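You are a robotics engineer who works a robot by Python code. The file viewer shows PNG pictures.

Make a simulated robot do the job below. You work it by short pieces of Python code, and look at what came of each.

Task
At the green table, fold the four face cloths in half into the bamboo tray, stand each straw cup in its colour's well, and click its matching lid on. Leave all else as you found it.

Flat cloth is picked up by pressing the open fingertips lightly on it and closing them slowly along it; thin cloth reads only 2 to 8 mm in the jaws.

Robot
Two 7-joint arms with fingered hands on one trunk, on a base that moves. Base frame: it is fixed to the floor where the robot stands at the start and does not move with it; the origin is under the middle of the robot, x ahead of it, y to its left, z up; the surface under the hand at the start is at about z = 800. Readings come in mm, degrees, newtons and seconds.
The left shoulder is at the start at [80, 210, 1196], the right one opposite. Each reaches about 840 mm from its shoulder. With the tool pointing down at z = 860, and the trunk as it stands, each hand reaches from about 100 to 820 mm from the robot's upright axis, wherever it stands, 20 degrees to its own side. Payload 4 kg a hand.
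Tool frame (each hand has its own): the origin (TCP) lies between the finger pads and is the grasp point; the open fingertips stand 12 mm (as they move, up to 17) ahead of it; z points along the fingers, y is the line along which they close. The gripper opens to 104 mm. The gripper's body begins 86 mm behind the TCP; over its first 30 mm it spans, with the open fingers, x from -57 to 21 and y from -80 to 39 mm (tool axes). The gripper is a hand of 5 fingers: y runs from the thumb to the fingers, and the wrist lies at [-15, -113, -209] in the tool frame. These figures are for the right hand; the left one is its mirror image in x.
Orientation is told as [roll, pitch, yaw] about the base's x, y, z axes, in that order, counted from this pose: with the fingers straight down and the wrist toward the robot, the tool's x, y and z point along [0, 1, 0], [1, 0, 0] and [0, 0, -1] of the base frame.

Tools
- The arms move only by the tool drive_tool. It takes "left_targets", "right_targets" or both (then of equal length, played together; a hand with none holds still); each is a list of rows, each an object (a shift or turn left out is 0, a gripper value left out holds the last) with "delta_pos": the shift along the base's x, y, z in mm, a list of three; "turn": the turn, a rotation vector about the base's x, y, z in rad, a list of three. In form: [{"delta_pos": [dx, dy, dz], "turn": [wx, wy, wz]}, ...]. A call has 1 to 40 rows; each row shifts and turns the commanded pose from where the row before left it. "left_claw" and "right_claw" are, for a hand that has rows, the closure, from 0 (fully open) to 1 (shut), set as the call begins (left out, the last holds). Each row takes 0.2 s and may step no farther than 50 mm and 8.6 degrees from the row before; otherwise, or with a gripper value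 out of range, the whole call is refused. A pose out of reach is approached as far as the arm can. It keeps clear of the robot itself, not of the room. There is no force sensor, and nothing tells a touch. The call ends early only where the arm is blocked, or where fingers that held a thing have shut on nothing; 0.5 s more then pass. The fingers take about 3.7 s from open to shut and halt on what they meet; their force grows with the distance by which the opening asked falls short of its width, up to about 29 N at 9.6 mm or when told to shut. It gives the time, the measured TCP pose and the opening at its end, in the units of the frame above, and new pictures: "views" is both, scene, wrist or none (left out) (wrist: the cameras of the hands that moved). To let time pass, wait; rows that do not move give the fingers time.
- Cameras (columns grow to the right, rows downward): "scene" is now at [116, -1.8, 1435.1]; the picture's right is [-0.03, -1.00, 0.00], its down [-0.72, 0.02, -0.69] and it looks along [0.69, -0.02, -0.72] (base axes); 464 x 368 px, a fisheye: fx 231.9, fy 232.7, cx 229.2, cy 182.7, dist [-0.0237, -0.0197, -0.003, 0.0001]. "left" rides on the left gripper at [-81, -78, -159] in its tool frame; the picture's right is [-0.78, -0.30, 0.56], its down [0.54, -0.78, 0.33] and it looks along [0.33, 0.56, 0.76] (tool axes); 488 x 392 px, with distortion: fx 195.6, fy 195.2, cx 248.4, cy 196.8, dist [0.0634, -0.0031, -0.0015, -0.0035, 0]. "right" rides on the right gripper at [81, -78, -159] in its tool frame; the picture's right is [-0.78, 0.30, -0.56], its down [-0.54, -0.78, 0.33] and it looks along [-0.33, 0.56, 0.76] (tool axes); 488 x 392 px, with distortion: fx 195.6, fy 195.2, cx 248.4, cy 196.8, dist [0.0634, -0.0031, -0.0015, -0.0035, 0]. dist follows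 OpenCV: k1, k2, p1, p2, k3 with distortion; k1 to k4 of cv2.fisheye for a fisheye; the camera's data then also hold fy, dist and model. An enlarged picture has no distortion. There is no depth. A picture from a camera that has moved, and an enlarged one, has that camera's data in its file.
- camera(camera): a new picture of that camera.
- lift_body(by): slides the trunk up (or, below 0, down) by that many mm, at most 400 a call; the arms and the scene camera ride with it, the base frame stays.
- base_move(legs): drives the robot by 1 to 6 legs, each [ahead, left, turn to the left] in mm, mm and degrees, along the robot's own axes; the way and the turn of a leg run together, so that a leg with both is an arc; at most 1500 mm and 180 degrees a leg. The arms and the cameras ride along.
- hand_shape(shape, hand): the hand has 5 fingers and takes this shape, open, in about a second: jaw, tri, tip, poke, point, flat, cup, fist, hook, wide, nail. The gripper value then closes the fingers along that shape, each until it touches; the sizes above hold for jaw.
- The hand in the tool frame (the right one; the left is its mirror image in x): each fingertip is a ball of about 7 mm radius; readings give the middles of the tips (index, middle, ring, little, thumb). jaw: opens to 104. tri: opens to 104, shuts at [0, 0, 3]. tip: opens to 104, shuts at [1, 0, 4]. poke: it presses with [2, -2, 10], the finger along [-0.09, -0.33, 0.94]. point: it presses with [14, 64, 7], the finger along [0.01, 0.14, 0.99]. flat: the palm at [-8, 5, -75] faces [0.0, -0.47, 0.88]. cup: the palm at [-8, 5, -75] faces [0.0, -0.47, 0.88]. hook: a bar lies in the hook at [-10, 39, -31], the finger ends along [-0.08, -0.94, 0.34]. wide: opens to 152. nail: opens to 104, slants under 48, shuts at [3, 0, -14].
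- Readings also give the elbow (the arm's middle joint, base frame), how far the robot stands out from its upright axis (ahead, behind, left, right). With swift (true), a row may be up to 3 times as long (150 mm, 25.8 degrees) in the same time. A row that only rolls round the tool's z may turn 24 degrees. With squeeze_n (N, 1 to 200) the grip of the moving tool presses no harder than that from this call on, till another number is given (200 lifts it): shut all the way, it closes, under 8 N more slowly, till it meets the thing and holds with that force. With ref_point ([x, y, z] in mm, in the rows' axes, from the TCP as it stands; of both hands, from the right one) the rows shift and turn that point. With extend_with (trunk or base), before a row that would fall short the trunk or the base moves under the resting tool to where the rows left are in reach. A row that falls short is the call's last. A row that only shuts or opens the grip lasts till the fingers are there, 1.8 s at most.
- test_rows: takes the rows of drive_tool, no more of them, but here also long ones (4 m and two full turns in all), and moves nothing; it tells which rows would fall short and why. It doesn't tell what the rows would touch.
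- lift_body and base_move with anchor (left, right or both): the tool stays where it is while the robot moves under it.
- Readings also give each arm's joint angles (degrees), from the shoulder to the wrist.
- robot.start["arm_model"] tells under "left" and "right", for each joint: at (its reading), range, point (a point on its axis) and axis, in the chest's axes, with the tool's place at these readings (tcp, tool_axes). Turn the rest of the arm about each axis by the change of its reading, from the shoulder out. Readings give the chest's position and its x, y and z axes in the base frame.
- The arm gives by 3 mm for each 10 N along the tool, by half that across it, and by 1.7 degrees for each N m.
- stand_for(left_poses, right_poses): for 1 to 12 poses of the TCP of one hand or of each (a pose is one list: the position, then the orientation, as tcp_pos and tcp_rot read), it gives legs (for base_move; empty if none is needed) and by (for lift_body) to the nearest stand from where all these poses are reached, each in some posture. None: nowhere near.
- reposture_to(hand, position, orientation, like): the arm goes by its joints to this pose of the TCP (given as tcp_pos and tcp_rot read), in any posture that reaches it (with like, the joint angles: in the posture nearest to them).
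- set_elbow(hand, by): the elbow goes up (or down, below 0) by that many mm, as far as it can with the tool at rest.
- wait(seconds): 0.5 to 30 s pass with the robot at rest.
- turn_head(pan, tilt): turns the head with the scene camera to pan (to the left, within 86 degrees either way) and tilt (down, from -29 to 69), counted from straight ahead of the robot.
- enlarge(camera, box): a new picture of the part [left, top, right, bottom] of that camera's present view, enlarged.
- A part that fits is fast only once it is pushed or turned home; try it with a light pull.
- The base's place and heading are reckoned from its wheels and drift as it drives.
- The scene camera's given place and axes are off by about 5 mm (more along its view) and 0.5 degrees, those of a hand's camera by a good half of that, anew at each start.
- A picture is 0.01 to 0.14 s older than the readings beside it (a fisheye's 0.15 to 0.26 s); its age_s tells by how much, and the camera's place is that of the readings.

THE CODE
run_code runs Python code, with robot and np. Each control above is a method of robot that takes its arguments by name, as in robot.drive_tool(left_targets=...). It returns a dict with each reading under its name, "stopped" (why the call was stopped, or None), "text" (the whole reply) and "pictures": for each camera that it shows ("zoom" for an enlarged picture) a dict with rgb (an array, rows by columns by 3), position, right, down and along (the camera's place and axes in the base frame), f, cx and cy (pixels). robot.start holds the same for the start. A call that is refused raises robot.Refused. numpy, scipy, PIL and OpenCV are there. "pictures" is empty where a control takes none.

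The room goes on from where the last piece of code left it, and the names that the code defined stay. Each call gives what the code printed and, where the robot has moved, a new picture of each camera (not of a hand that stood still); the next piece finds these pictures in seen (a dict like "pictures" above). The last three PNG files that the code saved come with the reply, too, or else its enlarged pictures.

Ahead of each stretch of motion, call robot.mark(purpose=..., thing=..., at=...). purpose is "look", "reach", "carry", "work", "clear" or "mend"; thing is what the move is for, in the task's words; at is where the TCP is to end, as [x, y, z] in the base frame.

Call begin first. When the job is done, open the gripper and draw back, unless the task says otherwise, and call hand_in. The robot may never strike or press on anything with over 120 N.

Request:
begin()

```text
The code runs in /workdir/runs/start0.
clock: 0.0
left_tcp_pos: [395.4, 224.9, 968.7]
left_tcp_rot: [-0.1, 0.1, 0.0]
left_width: 103.8
left_shape: jaw
left_fingertips: [[-6.4, 57.3, 2.3], [11.1, 60.1, 3.7], [28.8, 60.3, -0.5], [42.8, 58.2, -19.1], [-0.2, -58.7, 2.1]]
left_joint angles: [71.3, 49.7, -75.4, 133.0, 38.2, -97.9, 37.8]
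left_elbow: [134.0, 430.0, 998.0]
right_tcp_pos: [528.5, -134.4, 967.0]
right_tcp_rot: [0.0, 0.0, 0.0]
right_width: 103.8
right_shape: jaw
right_fingertips: [[5.8, 57.8, 2.7], [-10.7, 59.0, 5.0], [-28.4, 59.4, 0.0], [-43.3, 57.0, -18.5], [0.2, -59.6, 2.3]]
right_joint angles: [2.8, 36.1, -16.6, 103.9, 1.4, -102.4, 14.7]
right_elbow: [241.0, -224.0, 942.0]
trunk travel left (down, up): [-571.0, 269.0]
robot x, y, heading: [0.5, 0.3, -0.1]
stands out: [600.0, 270.0, 510.0, 280.0]
chest position: [2.6, 0.7, 1195.5]
chest axes: [[1.0, 0.0, -0.0022], [0.0, 1.0, -0.0006], [0.0022, 0.0006, 1.0]]
head pan, tilt: [-1.9, 46.1]
at 0 s; pictures: scene, right, left
```

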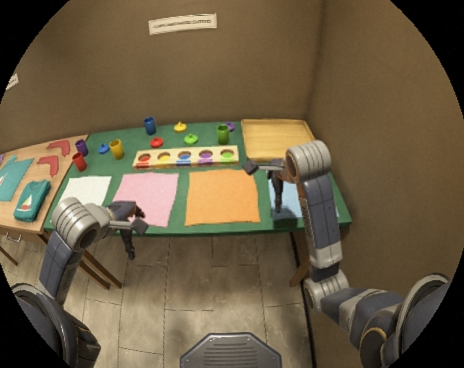

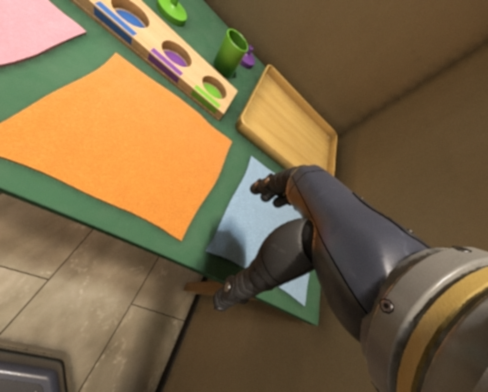

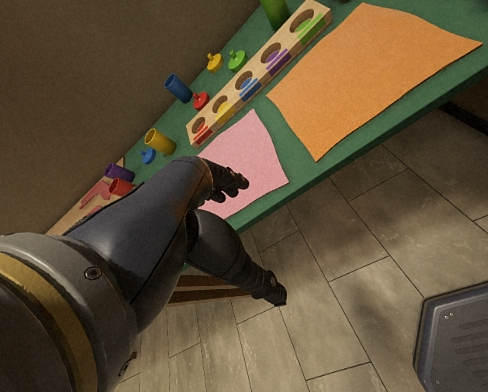

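```python
import numpy as np, cv2, json
from PIL import Image
print(robot.start.keys())
for k,v in robot.start['pictures'].items():
    print(k,{a:b for a,b in v.items() if a!='rgb'})
print(robot.start['arm_model'])
z1=robot.enlarge(camera='scene',box=[50,100,200,220])
z2=robot.enlarge(camera='scene',box=[130,100,260,190])
z3=robot.enlarge(camera='scene',box=[220,100,370,240])
for z in (z1,z2,z3):
    p=z['pictures']['zoom'];print(p['rgb'].shape,{a:b for a,b in p.items() if a!='rgb'})
print(z1['text'])
```

```text
dict_keys(['stopped', 'text', 'clock', 'left_tcp_pos', 'left_tcp_rot', 'left_width', 'left_shape', 'left_fingertips', 'left_joint angles', 'left_elbow', 'right_tcp_pos', 'right_tcp_rot', 'right_width', 'right_shape', 'right_fingertips', 'right_joint angles', 'right_elbow', 'trunk travel left (down, up)', 'robot x, y, heading', 'stands out', 'chest position', 'chest axes', 'head pan, tilt', 'pictures', 'arm_model'])
scene {'position': array([ 116. ,   -1.8, 1435.1]), 'right': array([-3.290e-02, -9.995e-01,  7.000e-04]), 'down': array([-0.7222,  0.0233, -0.6913]), 'along': array([ 0.691 , -0.0232, -0.7225]), 'f': 231.9, 'cx': 229.2, 'cy': 182.7, 'fy': 232.7, 'dist': array([-0.0237, -0.0197, -0.003 ,  0.0001]), 'model': 'fisheye', 'age_s': 0.185}
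right {'position': array([ 450.3,  -53. , 1126.5]), 'right': array([ 0.2964, -0.7766,  0.5559]), 'down': array([-0.7767, -0.5347, -0.3329]), 'along': array([ 0.5557, -0.3331, -0.7617]), 'f': 195.6, 'cx': 248.4, 'cy': 196.8, 'fy': 195.2, 'dist': array([ 0.0634, -0.0031, -0.0015, -0.0035,  0.    ]), 'model': 'radial', 'age_s': 0.026}
left {'position': array([ 316.9,  144.2, 1128.3]), 'right': array([-0.2967, -0.7758, -0.5568]), 'down': array([-0.7773,  0.5349, -0.3311]), 'along': array([ 0.5547,  0.3347, -0.7618]), 'f': 195.6, 'cx': 248.4, 'cy': 196.8, 'fy': 195.2, 'dist': array([ 0.0634, -0.0031, -0.0015, -0.0035,  0.    ]), 'model': 'radial', 'age_s': 0.045}
{'left': {'at': [71.32, 49.71, -75.42, 132.99, 38.22, -97.91, 37.79], 'range': [[-107.0, 107.0], [-66.0, 124.0], [-147.0, 147.0], [2.0, 147.0], [-164.0, 164.0], [-115.0, 115.0], [-172.0, 172.0]], 'point': [[77.2, 209.2, 70.4], [77.4, 209.3, 0.4], [99.5, 274.3, -57.7], [131.7, 429.3, -197.2], [166.8, 362.6, -134.5], [277.2, 238.7, -15.7], [319.4, 238.7, -71.5]], 'axis': [[-0.0022, -0.0006, 1.0], [0.9473, -0.3202, 0.0019], [-0.2457, -0.723, 0.6456], [0.0397, -0.673, -0.7386], [-0.5409, 0.607, -0.5822], [-0.4886, -0.7902, -0.3699], [-0.6036, 0.0, 0.7973]], 'slides': [False, False, False, False, False, False, False], 'tcp': [391.1, 223.7, -224.7], 'tool_axes': [[0.0001, 1.0, 0.0001], [1.0, -0.0001, 0.0023], [0.0023, 0.0001, -1.0]]}, 'right': {'at': [2.83, 36.07, -16.64, 103.87, 1.39, -102.44, 14.67], 'range': [[-107.0, 107.0], [-66.0, 124.0], [-147.0, 147.0], [2.0, 147.0], [-164.0, 164.0], [-115.0, 115.0], [-172.0, 172.0]], 'point': [[77.2, -210.8, 70.1], [77.4, -210.7, 0.1], [130.4, -213.3, -72.5], [238.6, -224.3, -253.3], [283.1, -201.2, -169.0], [410.0, -150.8, -17.4], [452.3, -150.7, -73.2]], 'axis': [[0.0022, 0.0006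, -1.0], [-0.0494, -0.9988, -0.0007], [0.5898, -0.0286, -0.807], [0.1835, -0.9685, 0.1684], [0.6221, 0.2471, 0.743], [0.202, -0.9674, 0.1526], [0.6047, 0.0006, -0.7964]], 'slides': [False, False, False, False, False, False, False], 'tcp': [524.2, -135.6, -226.2], 'tool_axes': [[-0.0003, 1.0, 0.0005], [1.0, 0.0003, 0.0037], [0.0037, 0.0005, -1.0]]}}
(464, 464, 3) {'position': array([ 116. ,   -1.8, 1435.1]), 'right': array([-3.290e-02, -9.995e-01,  7.000e-04]), 'down': array([-0.7222,  0.0233, -0.6913]), 'along': array([ 0.691 , -0.0232, -0.7225]), 'f': 479.3, 'cx': 524.7, 'cy': 301.4, 'age_s': 0.185}
(464, 464, 3) {'position': array([ 116. ,   -1.8, 1435.1]), 'right': array([-3.290e-02, -9.995e-01,  7.000e-04]), 'down': array([-0.7222,  0.0233, -0.6913]), 'along': array([ 0.691 , -0.0232, -0.7225]), 'f': 743.9, 'cx': 359.7, 'cy': 369.0, 'age_s': 0.185}
(464, 464, 3) {'position': array([ 116. ,   -1.8, 1435.1]), 'right': array([-3.290e-02, -9.995e-01,  7.000e-04]), 'down': array([-0.7222,  0.0233, -0.6913]), 'along': array([ 0.691 , -0.0232, -0.7225]), 'f': 585.2, 'cx': 24.2, 'cy': 274.2, 'age_s': 0.185}
2.07 times; it has an f, cx and cy of its own
at 0 s; pictures: 002_zoom.png, 003_zoom.png, 004_zoom.png
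```

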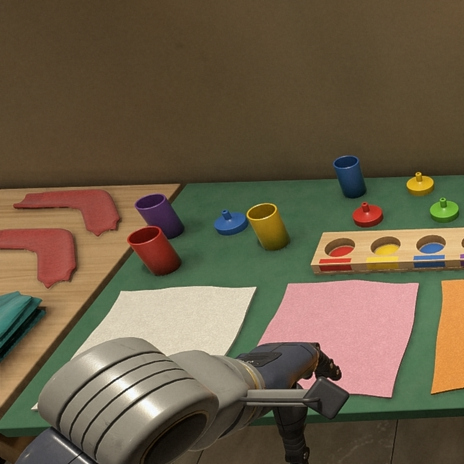

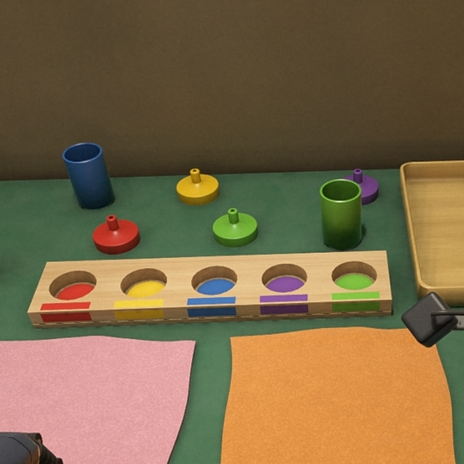

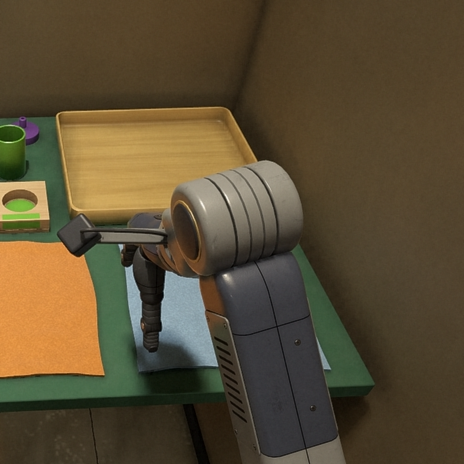

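```python
from scipy.spatial.transform import Rotation as Rot
def cam_R(p): return np.array([p['right'],p['down'],p['along']],float)
def proj(p,P):
    P=np.asarray(P,float); sh=P.shape[:-1]
    Q=(P.reshape(-1,3)-p['position'])@cam_R(p).T
    fy=p.get('fy',p['f']); m=p.get('model')
    z=np.where(Q[:,2]>1e-3,Q[:,2],1e-3)
    x=Q[:,0]/z;y=Q[:,1]/z
    if m=='fisheye':
        r=np.hypot(Q[:,0],Q[:,1])+1e-9; th=np.arctan2(r,Q[:,2]); k=p['dist']
        td=th*(1+k[0]*th**2+k[1]*th**4+k[2]*th**6+k[3]*th**8)
        x=Q[:,0]/r*td;y=Q[:,1]/r*td
    elif m=='radial':
        k1,k2,p1,p2,k3=p['dist']; r2=np.minimum(x*x+y*y,9)
        rad=1+k1*r2+k2*r2**2+k3*r2**3
        x,y=x*rad+2*p1*x*y+p2*(r2+2*x*x), y*rad+p1*(r2+2*y*y)+2*p2*x*y
    return np.stack([p['cx']+p['f']*x,p['cy']+fy*y],-1).reshape(sh+(2,))
def ray(p,u,v):
    fy=p.get('fy',p['f']); m=p.get('model')
    K=np.array([[p['f'],0,p['cx']],[0,fy,p['cy']],[0,0,1]],float)
    pt=np.array([[[u,v]]],float)
    if m=='fisheye': q=cv2.fisheye.undistortPoints(pt,K,np.array(p['dist'],float))[0,0]
    elif m=='radial': q=cv2.undistortPointsIter(pt,K,np.array(p['dist'],float),None,None,(3,50,1e-9))[0,0]
    else: q=[(u-p['cx'])/p['f'],(v-p['cy'])/fy]
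    d=np.array([q[0],q[1],1.])@cam_R(p); return d/np.linalg.norm(d)
def hit(p,u,v,z):
    d=ray(p,u,v); o=np.array(p['position'],float); return o+d*(z-o[2])/d[2]
def tri(obs):
    A=np.zeros((3,3));b=np.zeros(3);L=[]
    for p,u,v in obs:
        d=ray(p,u,v);o=np.array(p['position'],float);M=np.eye(3)-np.outer(d,d);A+=M;b+=M@o;L.append((M,o))
    X=np.linalg.solve(A,b);return X,[round(float(np.linalg.norm(M@(X-o))),1) for M,o in L]
def ortho(p,xr,yr,z,s=1.0,grid=50):
    xs=np.arange(xr[1],xr[0],-1/s);ys=np.arange(yr[1],yr[0],-1/s)
    X,Y=np.meshgrid(xs,ys,indexing='ij');P=np.stack([X,Y,np.full_like(X,z)],-1)
    uv=proj(p,P).astype(np.float32)
    im=cv2.remap(np.ascontiguousarray(p['rgb']),uv[...,0],uv[...,1],cv2.INTER_CUBIC)
    if grid:
        im=drawgrid(im,xr,yr,s,grid)
    return im
def drawgrid(im,xr,yr,s,grid):
    ov=im.copy()
    for x in np.arange(np.ceil(xr[0]/grid)*grid,xr[1],grid):
        r=int(round((xr[1]-x)*s));cv2.line(ov,(0,r),(im.shape[1],r),(255,255,255),1)
    for y in np.arange(np.ceil(yr[0]/grid)*grid,yr[1],grid):
        c=int(round((yr[1]-y)*s));cv2.line(ov,(c,0),(c,im.shape[0]),(255,255,255),1)
    im=cv2.addWeighted(ov,.3,im,.7,0)
    for x in np.arange(np.ceil(xr[0]/grid)*grid,xr[1],grid):
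        r=int(round((xr[1]-x)*s));cv2.putText(im,str(int(x)),(0,r-2),0,.35,(255,255,0),1)
    for y in np.arange(np.ceil(yr[0]/grid)*grid,yr[1],grid):
        c=int(round((yr[1]-y)*s));cv2.putText(im,str(int(y)),(c+1,10),0,.35,(255,255,0),1)
    return im
def save(im,n): Image.fromarray(im).save(n)
S0=robot.start['pictures']
save(ortho(S0['scene'],(400,1150),(-600,850),800,0.9),'o1.png')
save(ortho(S0['right'],(400,1150),(-600,850),800,0.9),'o2.png')
save(ortho(S0['left'],(400,1150),(-600,850),800,0.9),'o3.png')
```

```text
at 0 s; pictures: o1.png, o2.png, o3.png
```

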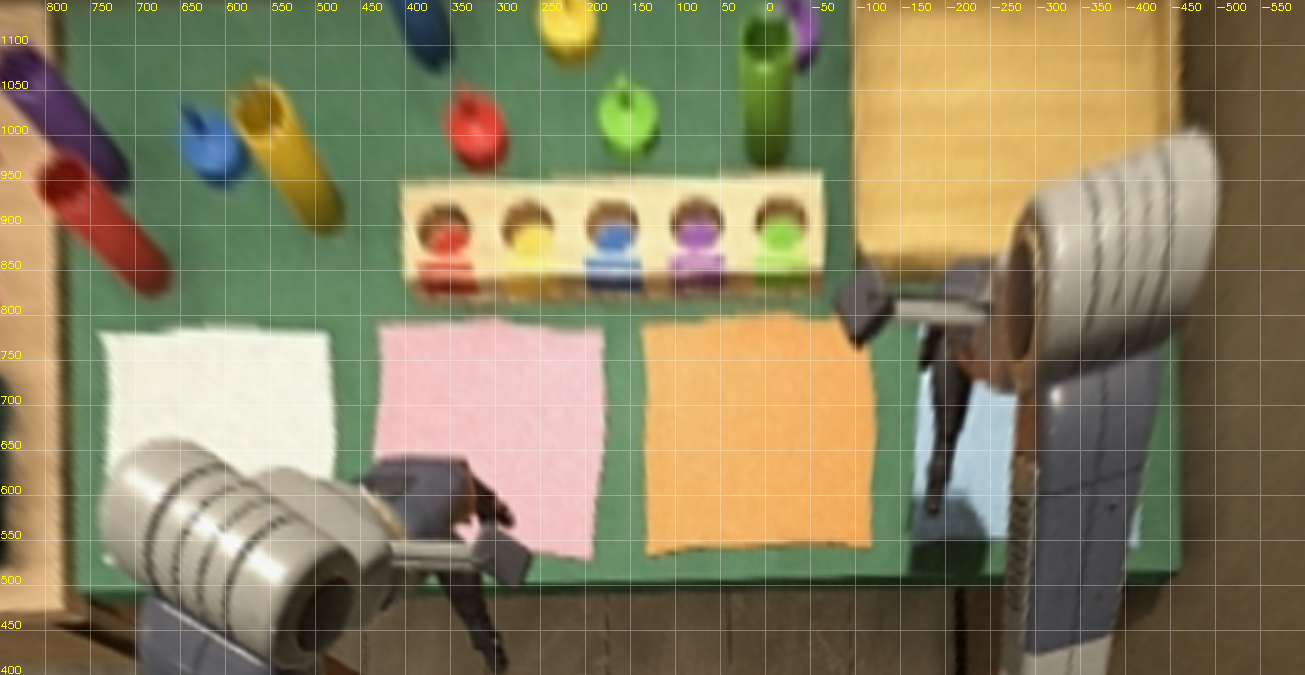

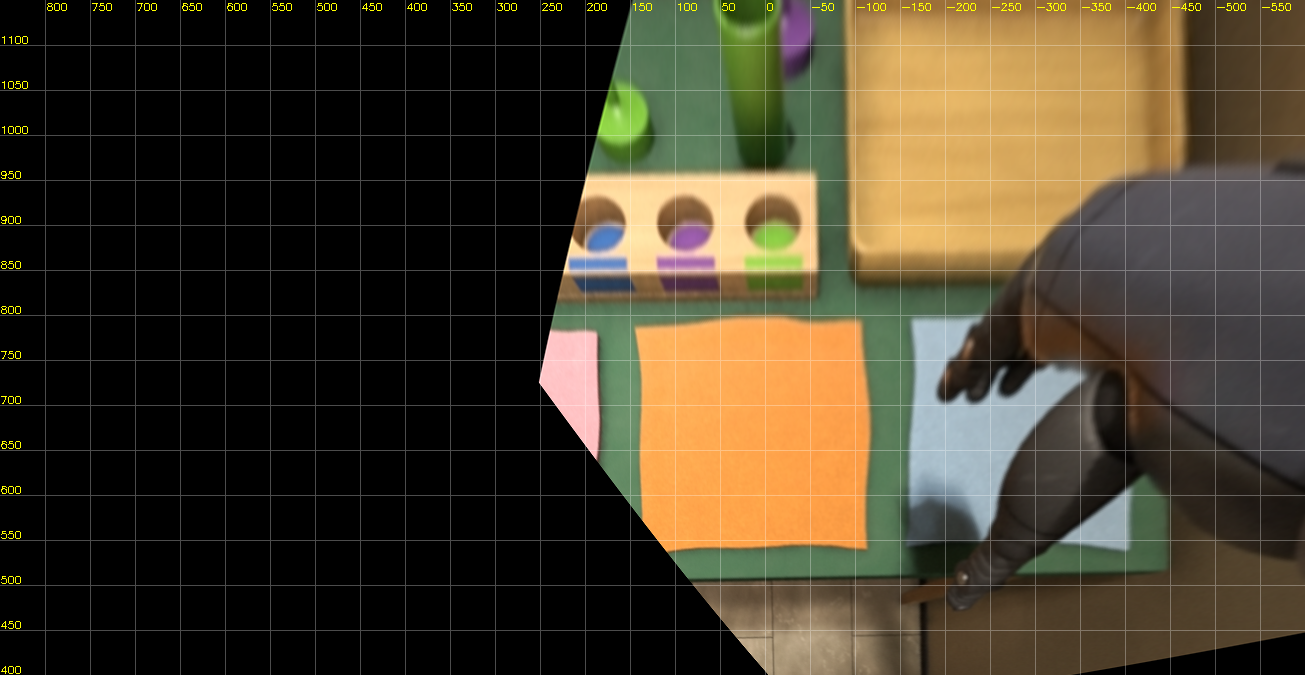

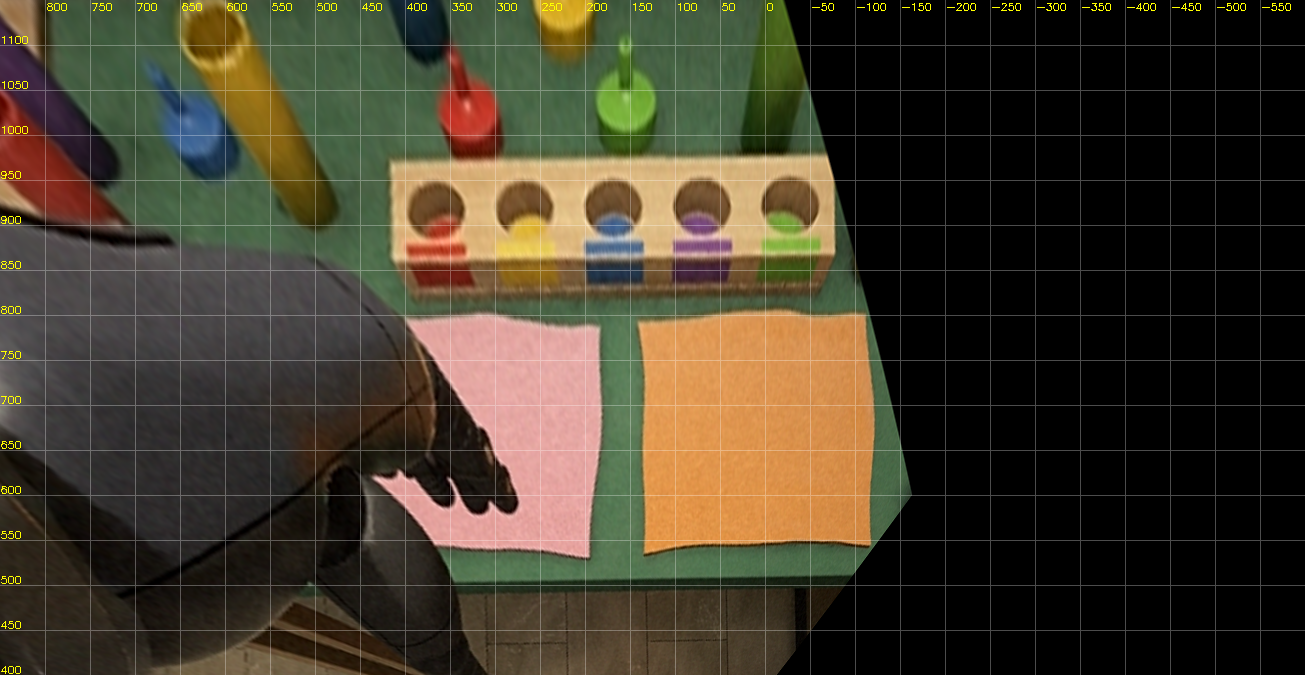

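```python
def zoom(cam,box): return robot.enlarge(camera=cam,box=[int(b) for b in box])['pictures']['zoom']
a=zoom('scene',[145,0,225,50]);b=zoom('scene',[140,112,217,160]);c=zoom('scene',[62,125,139,180])
save(cv2.resize(a['rgb'],None,fx=1.5,fy=1.5,interpolation=cv2.INTER_CUBIC),'a.png')
save(cv2.resize(b['rgb'],None,fx=2,fy=2,interpolation=cv2.INTER_CUBIC),'b.png')
save(cv2.resize(c['rgb'],None,fx=2,fy=2,interpolation=cv2.INTER_CUBIC),'c.png')
```

```text
at 0 s; pictures: a.png, b.png, c.png
```

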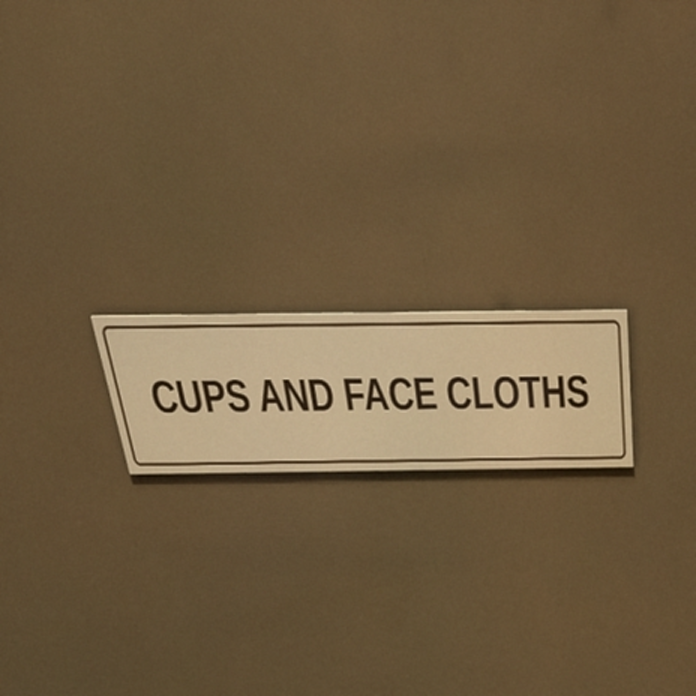

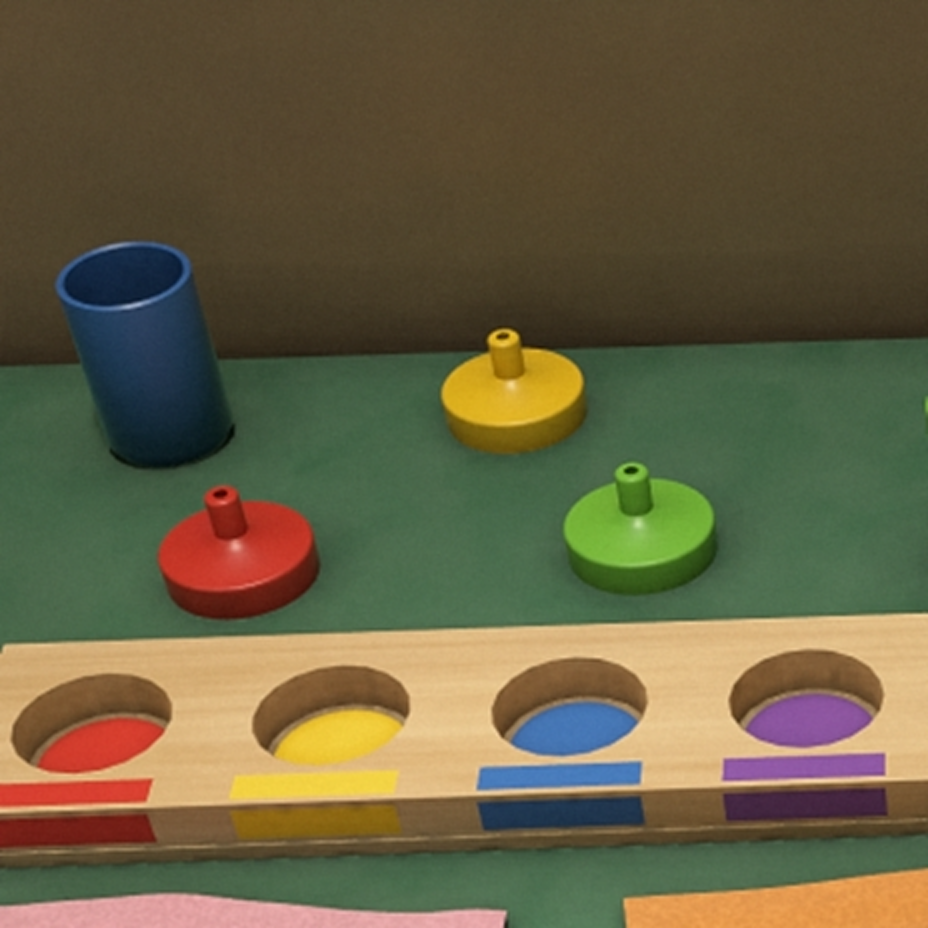

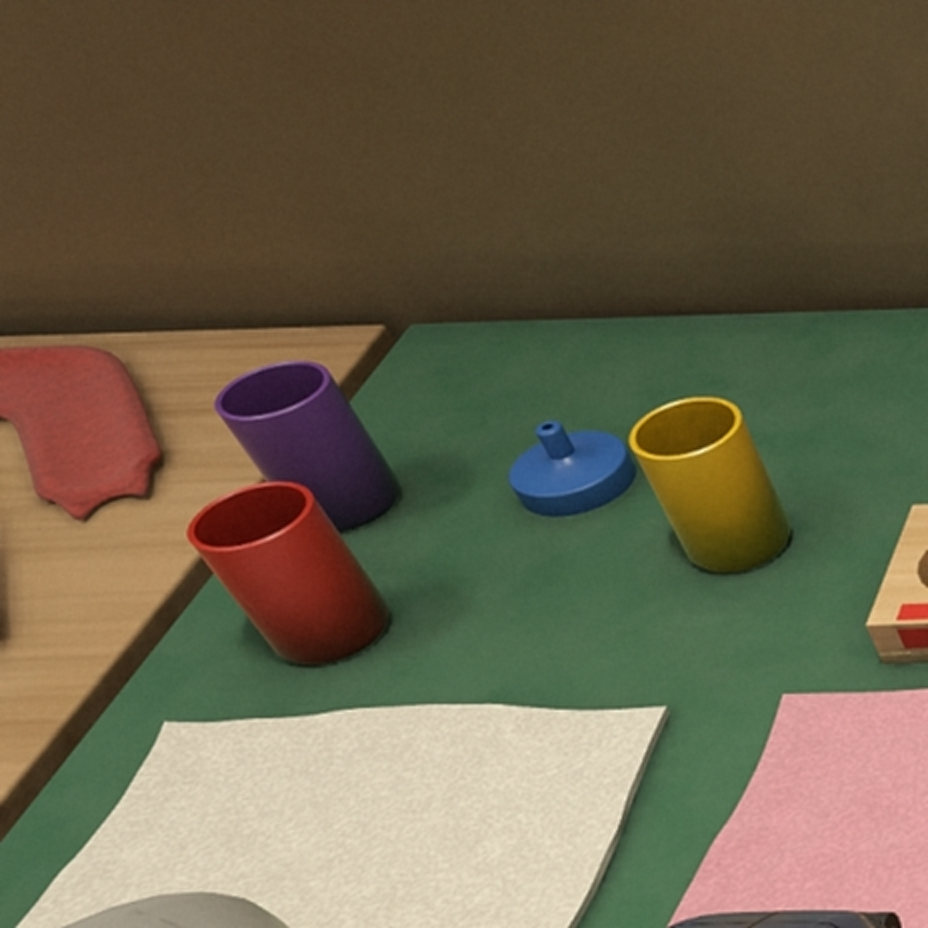

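```python
def mosaic_tiles(cam,base,xr,yr,zs,size=None,pad=4):
    P=np.array([[x,y,z] for x in np.linspace(*xr,12) for y in np.linspace(*yr,12) for z in zs])
    uv=proj(base,P);H,W=base['rgb'].shape[:2]
    size=size or 90
    u0,v0=np.maximum(uv.min(0)-pad,0);u1,v1=np.minimum(uv.max(0)+pad,[W,H])
    T=[]
    st=size*0.72
    for u in np.arange(u0,max(u1-size*0.3,u0+1),st):
        for v in np.arange(v0,max(v1-size*0.3,v0+1),st):
            uu=min(u,W-size);vv=min(v,H-size)
            T.append(zoom(cam,[uu,vv,uu+size,vv+size]))
    return T
def ortho_m(T,xr,yr,z,s=1.0,grid=50):
    xs=np.arange(xr[1],xr[0],-1/s);ys=np.arange(yr[1],yr[0],-1/s)
    X,Y=np.meshgrid(xs,ys,indexing='ij');P=np.stack([X,Y,np.full_like(X,z)],-1)
    out=np.zeros(X.shape+(3,),np.uint8);best=np.zeros(X.shape)
    for p in T:
        uv=proj(p,P).astype(np.float32);H,W=p['rgb'].shape[:2]
        m=np.minimum(np.minimum(uv[...,0],W-1-uv[...,0]),np.minimum(uv[...,1],H-1-uv[...,1]))
        k=m>best
        if not k.any(): continue
        im=cv2.remap(np.ascontiguousarray(p['rgb']),uv[...,0],uv[...,1],cv2.INTER_CUBIC)
        out[k]=im[k];best[k]=m[k]
    return drawgrid(out,xr,yr,s,grid) if grid else out
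T0=mosaic_tiles('scene',S0['scene'],(480,1250),(-500,800),[800,900])
print(len(T0))
save(ortho_m(T0,(470,1270),(-520,820),800,1.0),'o1.png')
sc=S0['scene']
for nm,uv in dict(wall1=(311,360),wall2=(305,310),legR=(294,286),legL=(119,287),legL2=(105,288)).items(): print(nm,hit(sc,*uv,0).round())
a=zoom('scene',[250,215,380,368]);save(cv2.resize(a['rgb'],None,fx=1.5,fy=1.5),'a.png');ZA=a
b=zoom('scene',[10,200,170,360]);save(cv2.resize(b['rgb'],None,fx=1.5,fy=1.5),'b.png');ZB=b
```

```text
12
wall1 [  22. -485.    0.]
wall2 [ 375. -486.    0.]
legR [ 552. -437.    0.]
legL [540. 729.   0.]
legL2 [516. 840.   0.]
at 0 s; pictures: o1.png, a.png, b.png
```

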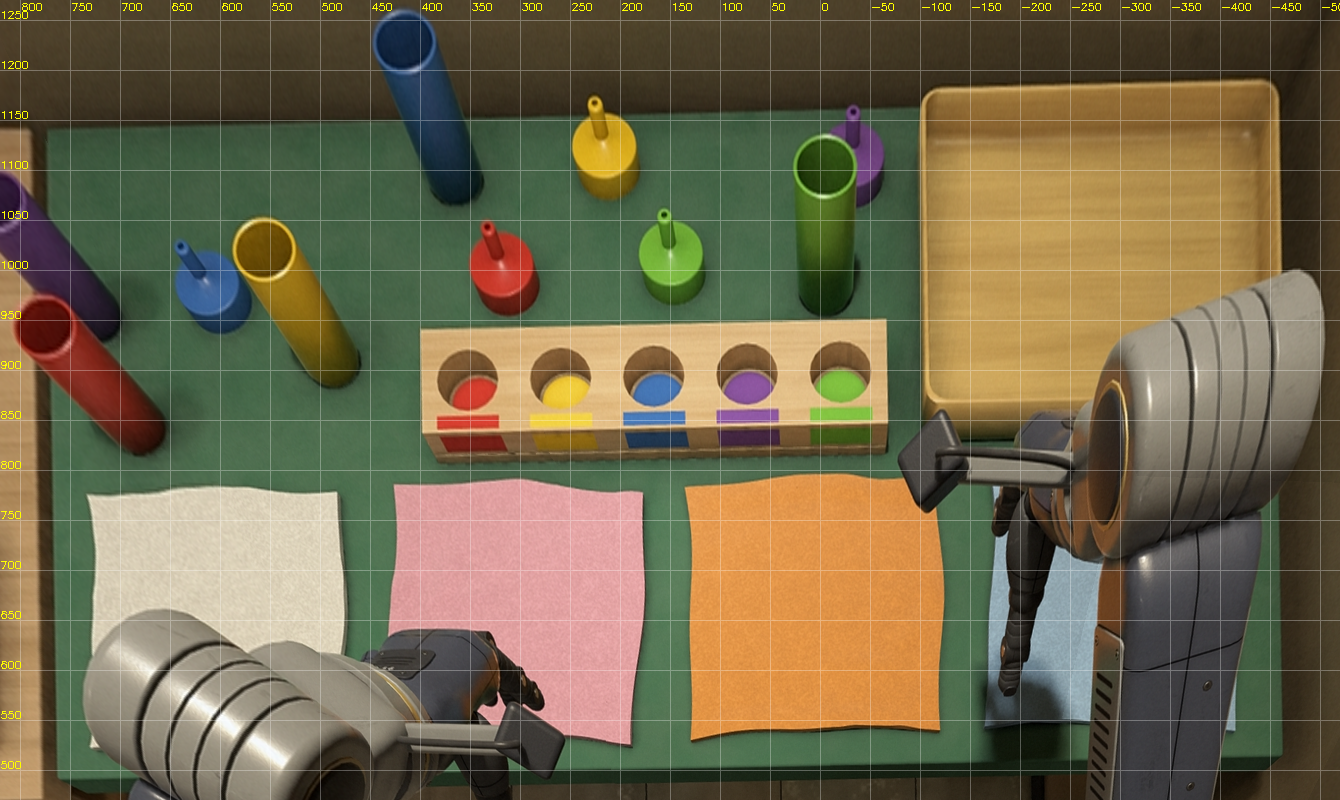

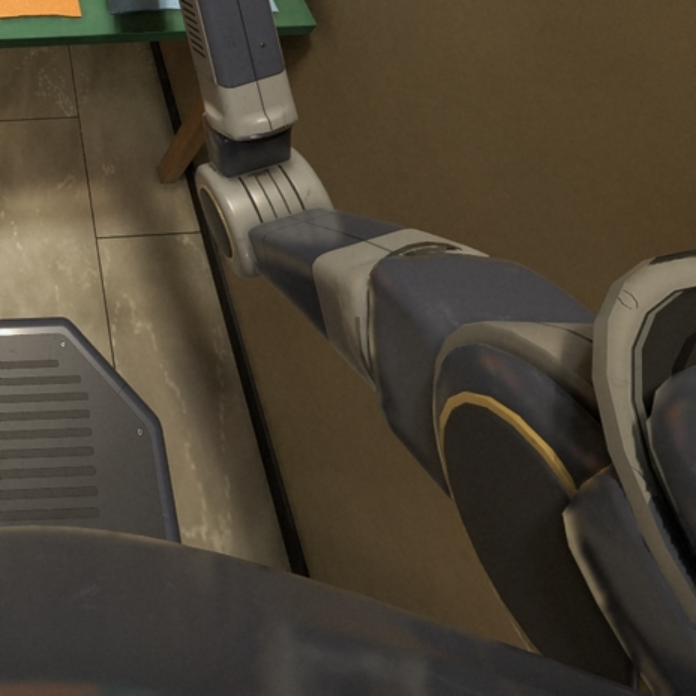

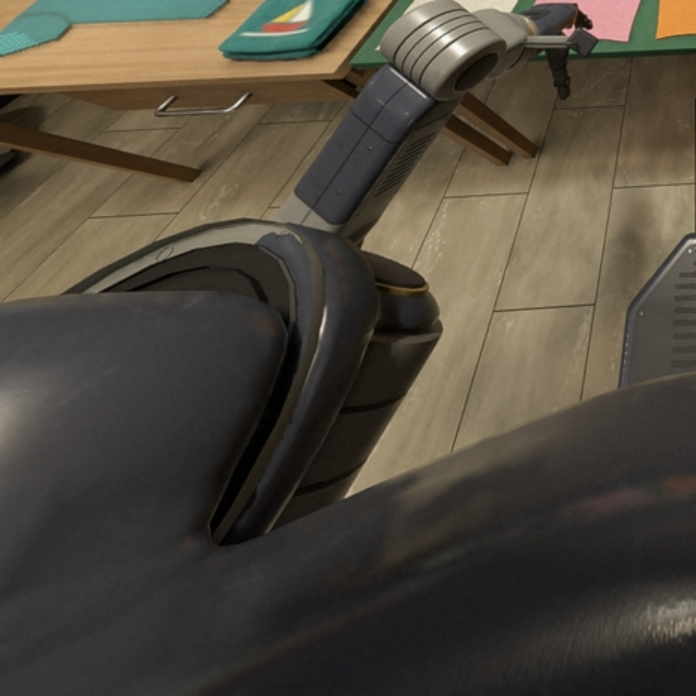

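```python
TR0=mosaic_tiles('right',S0['right'],(480,1200),(-480,250),[800,850],size=110)
TL0=mosaic_tiles('left',S0['left'],(480,1200),(-200,750),[800,850],size=110)
print(len(TR0),len(TL0))
save(ortho_m(TR0,(470,1270),(-520,820),800,1.0),'o2.png')
save(ortho_m(TL0,(470,1270),(-520,820),800,1.0),'o3.png')
```

```text
25 20
at 0 s; pictures: o2.png, o3.png
```

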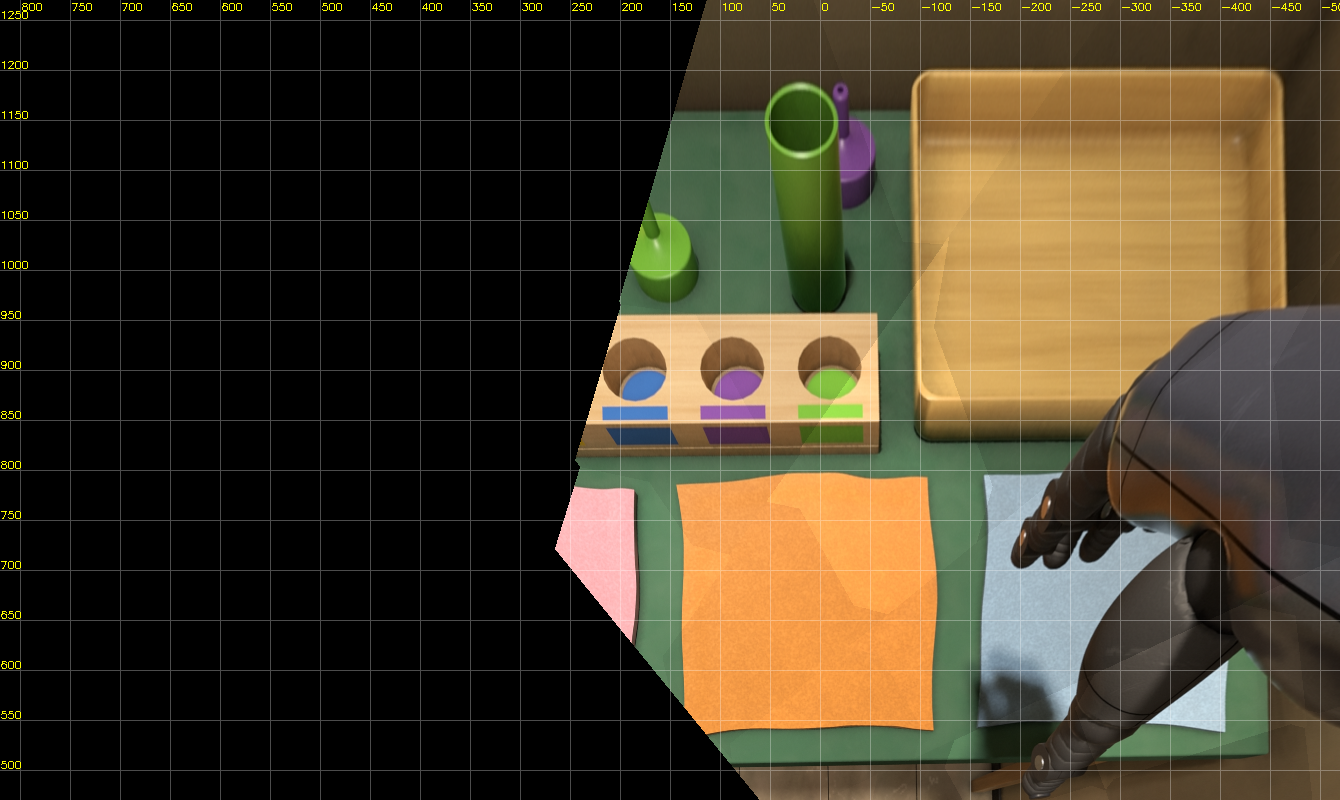

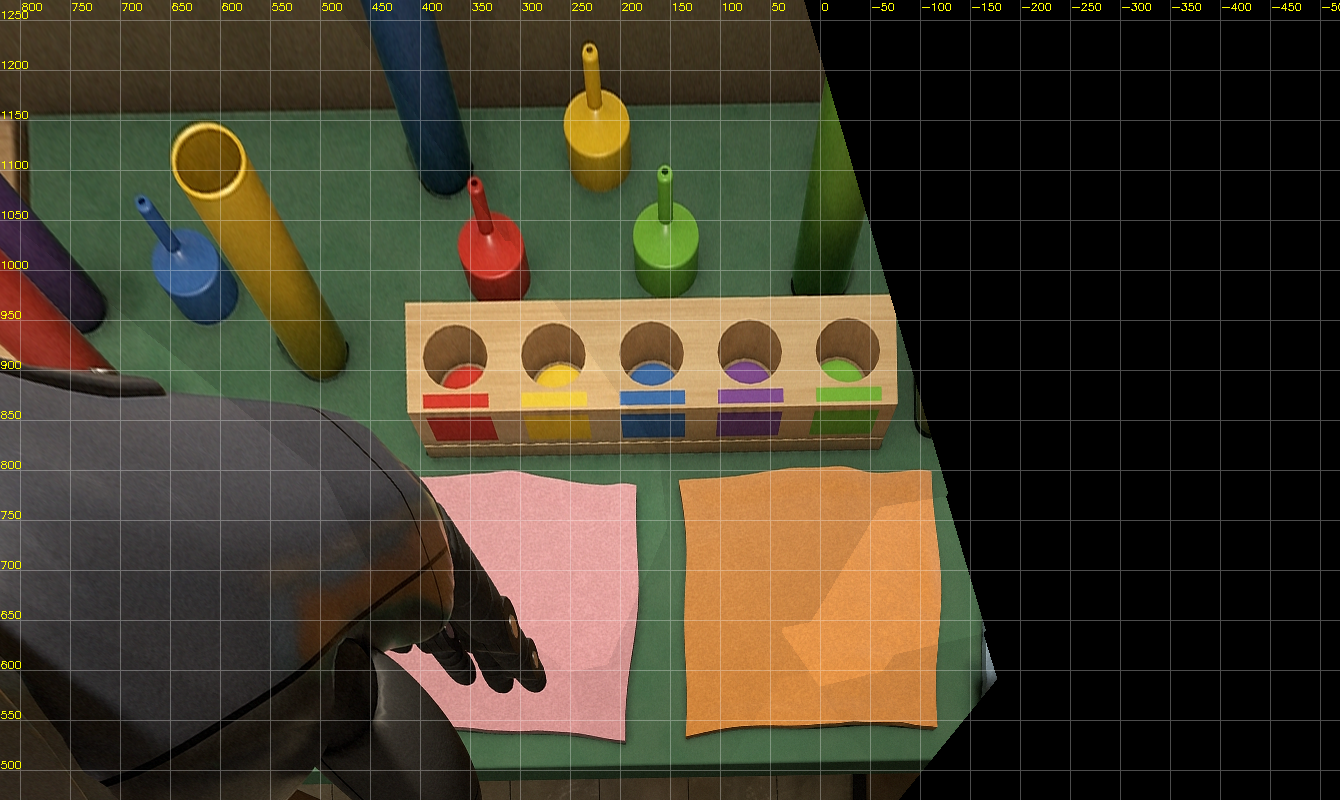

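```python
def tri_pts(L):
    A=np.zeros((3,3));b=np.zeros(3);K=[]
    for o,P in L:
        o=np.array(o,float);d=np.array(P,float)-o;d/=np.linalg.norm(d);M=np.eye(3)-np.outer(d,d);A+=M;b+=M@o;K.append((M,o))
    X=np.linalg.solve(A,b);return X.round(1),[round(float(np.linalg.norm(M@(X-o))),1) for M,o in K]
def om(c,r): return [1270-r,820-c,800]
cs,cr,cl=[S0[k]['position'] for k in('scene','right','left')]
F={'oFL':[(cs,685,487),(cr,677,485),(cl,680,481)],'oFR':[(cr,927,477),(cl,931,471)],'oNR':[(cs,940,731),(cr,933,730),(cl,936,727)],
'pFR':[(cs,643,492),(cr,634,489),(cl,636,485)],
'gspout':[(cs,664,215),(cl,665,171)],'pspout':[(cs,853,111),(cr,840,90)],'gwell':[(cs,840,371),(cr,829,367),(cl,847,349)],'bwell':[(cs,653,375),(cr,634,369),(cl,652,353)],
'gcup':[(cs,825,165),(cr,801,120)],'ycup':[(cs,264,249),(cl,208,160)],'trayFL':[(cs,927,93),(cr,918,75)],'trayFR':[(cs,1272,85),(cr,1277,74)],'trayNL':[(cs,925,398),(cr,919,395)]}
for k,v in F.items(): print(k,tri_pts([(o,om(c,r)) for o,c,r in v]))
AM=robot.start['arm_model']
def fk(side,q,full=False):
    m=AM[side];R=np.eye(3);t=np.zeros(3);pts=[]
    for i in range(7):
        p=np.array(m['point'][i]);a=np.array(m['axis'][i]);a=a/np.linalg.norm(a)
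        pts.append(R@p+t)
        Ri=Rot.from_rotvec(a*np.radians(q[i]-m['at'][i])).as_matrix()
        t=R@(p-Ri@p)+t;R=R@Ri
    tcp=R@np.array(m['tcp'])+t;Rt=R@np.array(m['tool_axes']).T
    return (tcp,Rt,np.array(pts)) if full else (tcp,Rt)
print(fk('right',AM['right']['at'],True))
print(robot.stand_for(left_poses=[[668,-180,803,0,0,0],[1080,-155,815,0,0,0]],right_poses=[[668,-390,803,0,0,0],[1080,-365,815,0,0,0]])['text'])
print(robot.test_rows(left_targets=[{'delta_pos':[273,-400,-100]},{'delta_pos':[0,0,-60]}],right_targets=[{'delta_pos':[140,-255,-100]},{'delta_pos':[0,0,-60]}])['text'])
```

```text
oFL (array([777.4, 137.4, 807. ]), [3.9, 1.2, 2.8])
oFR (array([ 786.9, -105.5,  807.1]), [1.1, 1.1])
oNR (array([ 541.1, -116.5,  799. ]), [3.9, 3.4, 2.2])
pFR (array([773.3, 179.7, 806.8]), [4.5, 1.1, 3.5])
gspout (array([1002.1,  150.3,  838.3]), [4.0, 4.0])
pspout (array([1078.6,  -27.6,  847.1]), [3.4, 3.4])
gwell (array([868. , -14.7, 826.5]), [4.7, 2.5, 3.1])
bwell (array([859.1, 162.8, 830.5]), [3.8, 0.8, 3.1])
gcup (array([964.8,  -2.3, 888.1]), [2.7, 2.7])
ycup (array([889.1, 478.2, 891.8]), [3.0, 3.0])
trayFL (array([1114.9,  -97. ,  836.1]), [4.0, 4.0])
trayFR (array([1169.7, -444.2,  810.4]), [1.5, 1.5])
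trayNL (array([804.5, -93.6, 855.4]), [2.5, 2.5])
(array([ 524.2, -135.6, -226.2]), array([[-3.0e-04,  1.0e+00,  3.7e-03],
       [ 1.0e+00,  3.0e-04,  5.0e-04],
       [ 5.0e-04,  3.7e-03, -1.0e+00]]), array([[ 7.720e+01, -2.108e+02,  7.010e+01],
       [ 7.740e+01, -2.107e+02,  1.000e-01],
       [ 1.304e+02, -2.133e+02, -7.250e+01],
       [ 2.386e+02, -2.243e+02, -2.533e+02],
       [ 2.831e+02, -2.012e+02, -1.690e+02],
       [ 4.100e+02, -1.508e+02, -1.740e+01],
       [ 4.523e+02, -1.507e+02, -7.320e+01]]))
legs: [[525.0, -75.0, 0.0]]
by: 0.0
left hand would fall short: row 1, 2 (row 1: joint 4 at its end (1 is at the shoulder); short by 14.0 mm and 0.0 degrees; no clear posture reaches the last pose from here; it does with the base 0.0 mm ahead and -100.0 to the left and the trunk moved by -150.0; with extend_with the robot looks for a place from which the rows are in reach)
left fingertips at the last pose, as now bent (base frame): [[725.0, -182.0, 806.0], [726.0, -165.0, 805.0], [727.0, -148.0, 809.0], [724.0, -133.0, 828.0], [608.0, -176.0, 807.0]]
right fingertips at the last pose, as now bent (base frame): [[725.0, -384.0, 805.0], [726.0, -401.0, 804.0], [726.0, -418.0, 808.0], [724.0, -433.0, 827.0], [608.0, -390.0, 806.0]]
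at 0 s; pictures: scene
```

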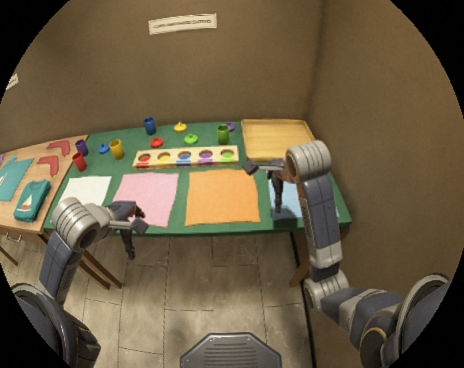

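```python
from scipy.interpolate import PchipInterpolator, CubicSpline
from scipy.spatial.transform import Slerp
np.set_printoptions(suppress=True,precision=1,linewidth=160)
R0=np.array([[0,1,0],[1,0,0],[0,0,-1]],float).T
def rot(rpy): return Rot.from_euler('xyz',rpy,degrees=True)
def toolR(rpy): return rot(rpy).as_matrix()@R0
ST=dict(robot.start)
CMD={}
def sync(sides=('left','right')):
    for s in sides: CMD[s]=(np.array(ST[s+'_tcp_pos'],float),np.array(ST[s+'_tcp_rot'],float))
sync()
def upd(r):
    for k,v in r.items():
        if k not in('pictures',): ST[k]=v
    return r
def show(sides=('left','right'),tips=False):
    print('t',ST['clock'],'stopped',ST['stopped'],'base',ST['robot x, y, heading'],'out',ST['stands out'],'chest',ST['chest position'])
    for s in sides:
        print(s,ST[s+'_tcp_pos'],ST[s+'_tcp_rot'],'w',ST[s+'_width'],'err',np.array(ST[s+'_tcp_pos'])-CMD[s][0],'elbow',ST[s+'_elbow'],'q',ST[s+'_joint angles'])
        if tips: print('   tips',ST[s+'_fingertips'])
def plan(W,step=40,astep=7,n=None,ease=True):
    # W: side -> list of (pos,rpy); all lists equal length; smooth path through the waypoints
    seq={}
    for s,w in W.items():
        last=CMD[s][1];L=[np.r_[CMD[s][0],CMD[s][1]]]
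        for p,r in w:
            last=last if r is None else np.array(r,float);L.append(np.r_[np.array(p,float),last])
        seq[s]=np.array(L)
    d=np.max([np.maximum(np.linalg.norm(np.diff(a[:,:3],axis=0),axis=1)/step,np.linalg.norm(np.diff(a[:,3:],axis=0),axis=1)/astep) for a in seq.values()],axis=0)
    d=np.maximum(d,1e-3);t=np.r_[0,np.cumsum(d)]
    N=n or max(1,int(np.ceil(t[-1]*(1.25 if ease else 1))))
    while True:
        u=np.linspace(0,1,N+1)
        if ease and N>2: u=0.5*u+0.5*(1-np.cos(np.pi*u))/2
        out={};ok=True
        for s,a in seq.items():
            X=PchipInterpolator(t,a)(u*t[-1]);rows=[]
            for i in range(N):
                dp=X[i+1,:3]-X[i,:3];w=(rot(X[i+1,3:])*rot(X[i,3:]).inv()).as_rotvec()
                if np.linalg.norm(dp)>49 or np.degrees(np.linalg.norm(w))>8.4: ok=False
                rows.append({'delta_pos':[float(x) for x in dp],'turn':[float(x) for x in w]})
            out[s+'_targets']=rows
        if ok: return out,{s:(a[-1,:3],a[-1,3:]) for s,a in seq.items()}
        N+=1
def mkW(L,R): return {k:v for k,v in(('left',L),('right',R)) if v is not None}
def test(L=None,R=None,**k):
    rows,end=plan(mkW(L,R),**k);r=robot.test_rows(**rows)
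    print('\n'.join(l for l in r['text'].split('\n') if 'fingertips' not in l and not l.startswith('at ')));return r
def go(L=None,R=None,lw=None,rw=None,views='none',sq=None,pre=0,post=0,**k):
    rows,end=plan(mkW(L,R),**k);kw={}
    Z={'delta_pos':[0,0,0],'turn':[0,0,0]}
    for key in rows: rows[key]=[Z]*pre+rows[key]+[Z]*post
    if lw is not None: kw['left_claw']=float(np.clip(1-lw/104,0,1))
    if rw is not None: kw['right_claw']=float(np.clip(1-rw/104,0,1))
    if sq is not None: kw['squeeze_n']=sq
    r=upd(robot.drive_tool(views=views,**rows,**kw))
    CMD.update(end)
    if r['stopped']: print('STOPPED',r['stopped'],r['text']);sync(end.keys())
    return r
for half in (105,100,95,90):
    print(half);test(L=[([665,12+half,810],[0,0,0])],R=[([665,12-half,810],[0,0,0])])
for half in (95,90,85):
    print('yaw',half);test(L=[([665,12+half,810],[-4,0,-6])],R=[([665,12-half,810],[4,0,6])])
a=zoom('left',[400,270,488,392]);b=zoom('right',[0,310,90,392])
```

```text
105
every row is in reach
100
every row is in reach
95
every row is in reach
90
every row is in reach
yaw 95
every row is in reach
yaw 90
every row is in reach
yaw 85
every row is in reach
at 0 s; pictures: scene, 077_zoom.png, 078_zoom.png
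```

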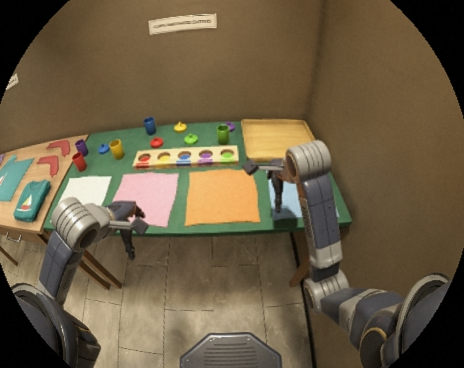

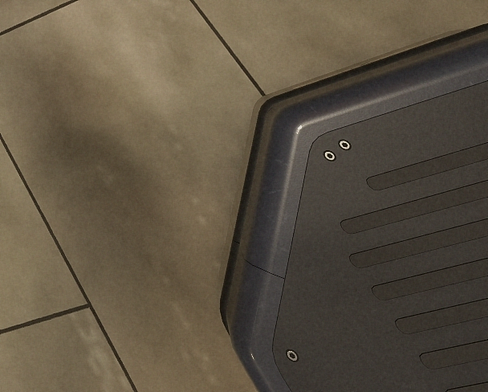

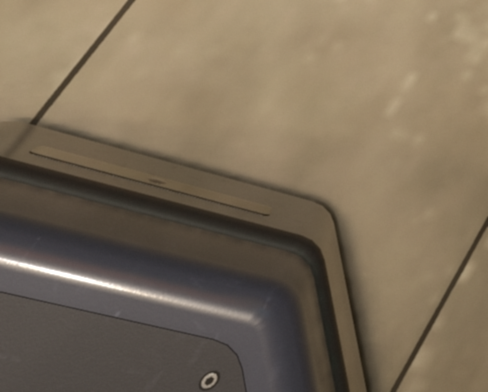

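```python
print('screw',tri([(ZA,63/1.5,345/1.5),(b,209,381)]))
X,_=tri([(ZA,63/1.5,345/1.5),(b,209,381)]);print('base side',hit(ZA,180/1.5,540/1.5,X[2]),hit(ZA,165/1.5,430/1.5,X[2]),hit(ZA,70/1.5,318/1.5,X[2]))
robot.mark(purpose='reach',thing='orange face cloth',at=[665,-93,803])
r=go(L=[([590,135,915],[-1,0,0]),([660,111,845],[-2,0,0])],R=[([635,-103,915],[1,0,0]),([665,-93,845],[2,0,0])],lw=45,rw=45)
show(tips=True)
```

```text
screw (array([206.5, -92.9, 244.5]), [6.4, 6.4])
base side [ -27.4 -251.9  244.5] [  90.5 -257.8  244.5] [ 244.4 -116.3  244.5]
t 3.4 stopped None base [0.5, 0.3, -0.1] out [730.0, 270.0, 400.0, 280.0] chest [3.9, 0.4, 1195.1]
left [659.3, 111.0, 845.7] [-1.9, -0.2, -0.2] w 44.7 err [-0.7  0.   0.7] elbow [307.0, 320.0, 1032.0] q [21.5, 58.4, -69.1, 63.7, 30.7, -61.4, 41.1]
   tips [[-5.7, 29.5, 4.2], [10.9, 29.3, 3.8], [27.4, 30.5, -0.1], [41.4, 31.9, -11.7], [-0.2, -30.2, 2.5]]
right [663.9, -93.9, 845.9] [1.7, 0.2, 0.1] w 46.2 err [-1.1 -0.9  0.9] elbow [275.0, -205.0, 967.0] q [-3.0, 44.1, -16.0, 61.0, 1.7, -67.9, 18.6]
   tips [[5.7, 30.0, 3.7], [-11.7, 30.3, 2.9], [-27.6, 30.9, 0.0], [-42.4, 31.8, -11.8], [0.0, -30.7, 4.1]]
at 3 s; pictures: scene, right, left
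```

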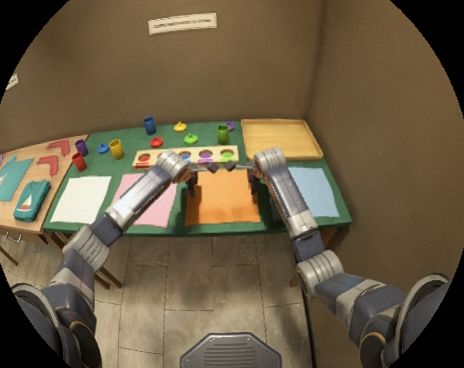

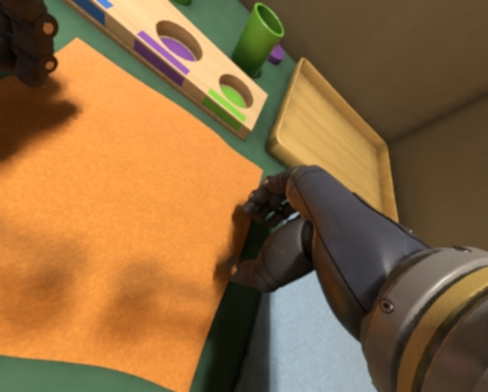

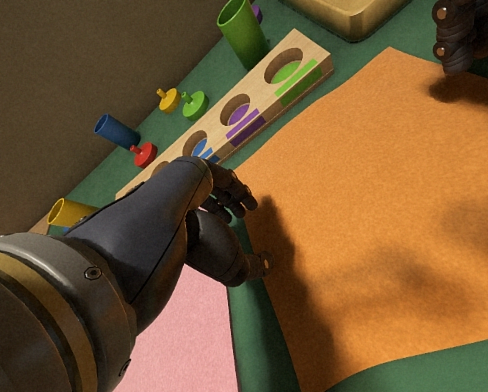

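```python
S1=dict(seen);ST1=dict(ST)
T1=mosaic_tiles('scene',S1['scene'],(480,1250),(-500,800),[800,900])
TR1=mosaic_tiles('right',S1['right'],(500,1200),(-480,250),[800,850],size=150)
TL1=mosaic_tiles('left',S1['left'],(500,1200),(-200,750),[800,850],size=150)
save(ortho_m(T1,(470,1270),(-520,820),800,1.0),'o1.png')
save(ortho_m(TR1,(470,1270),(-520,820),800,1.0),'o2.png')
save(ortho_m(TL1,(470,1270),(-520,820),800,1.0),'o3.png')
print([S1[k]['position'] for k in S1])
```

```text
[array([ 117.5,   -2.3, 1434.6]), array([ 585.8,  -17.4, 1007.8]), array([ 579.6,   35.7, 1007.3])]
at 3 s; pictures: o1.png, o2.png, o3.png
```

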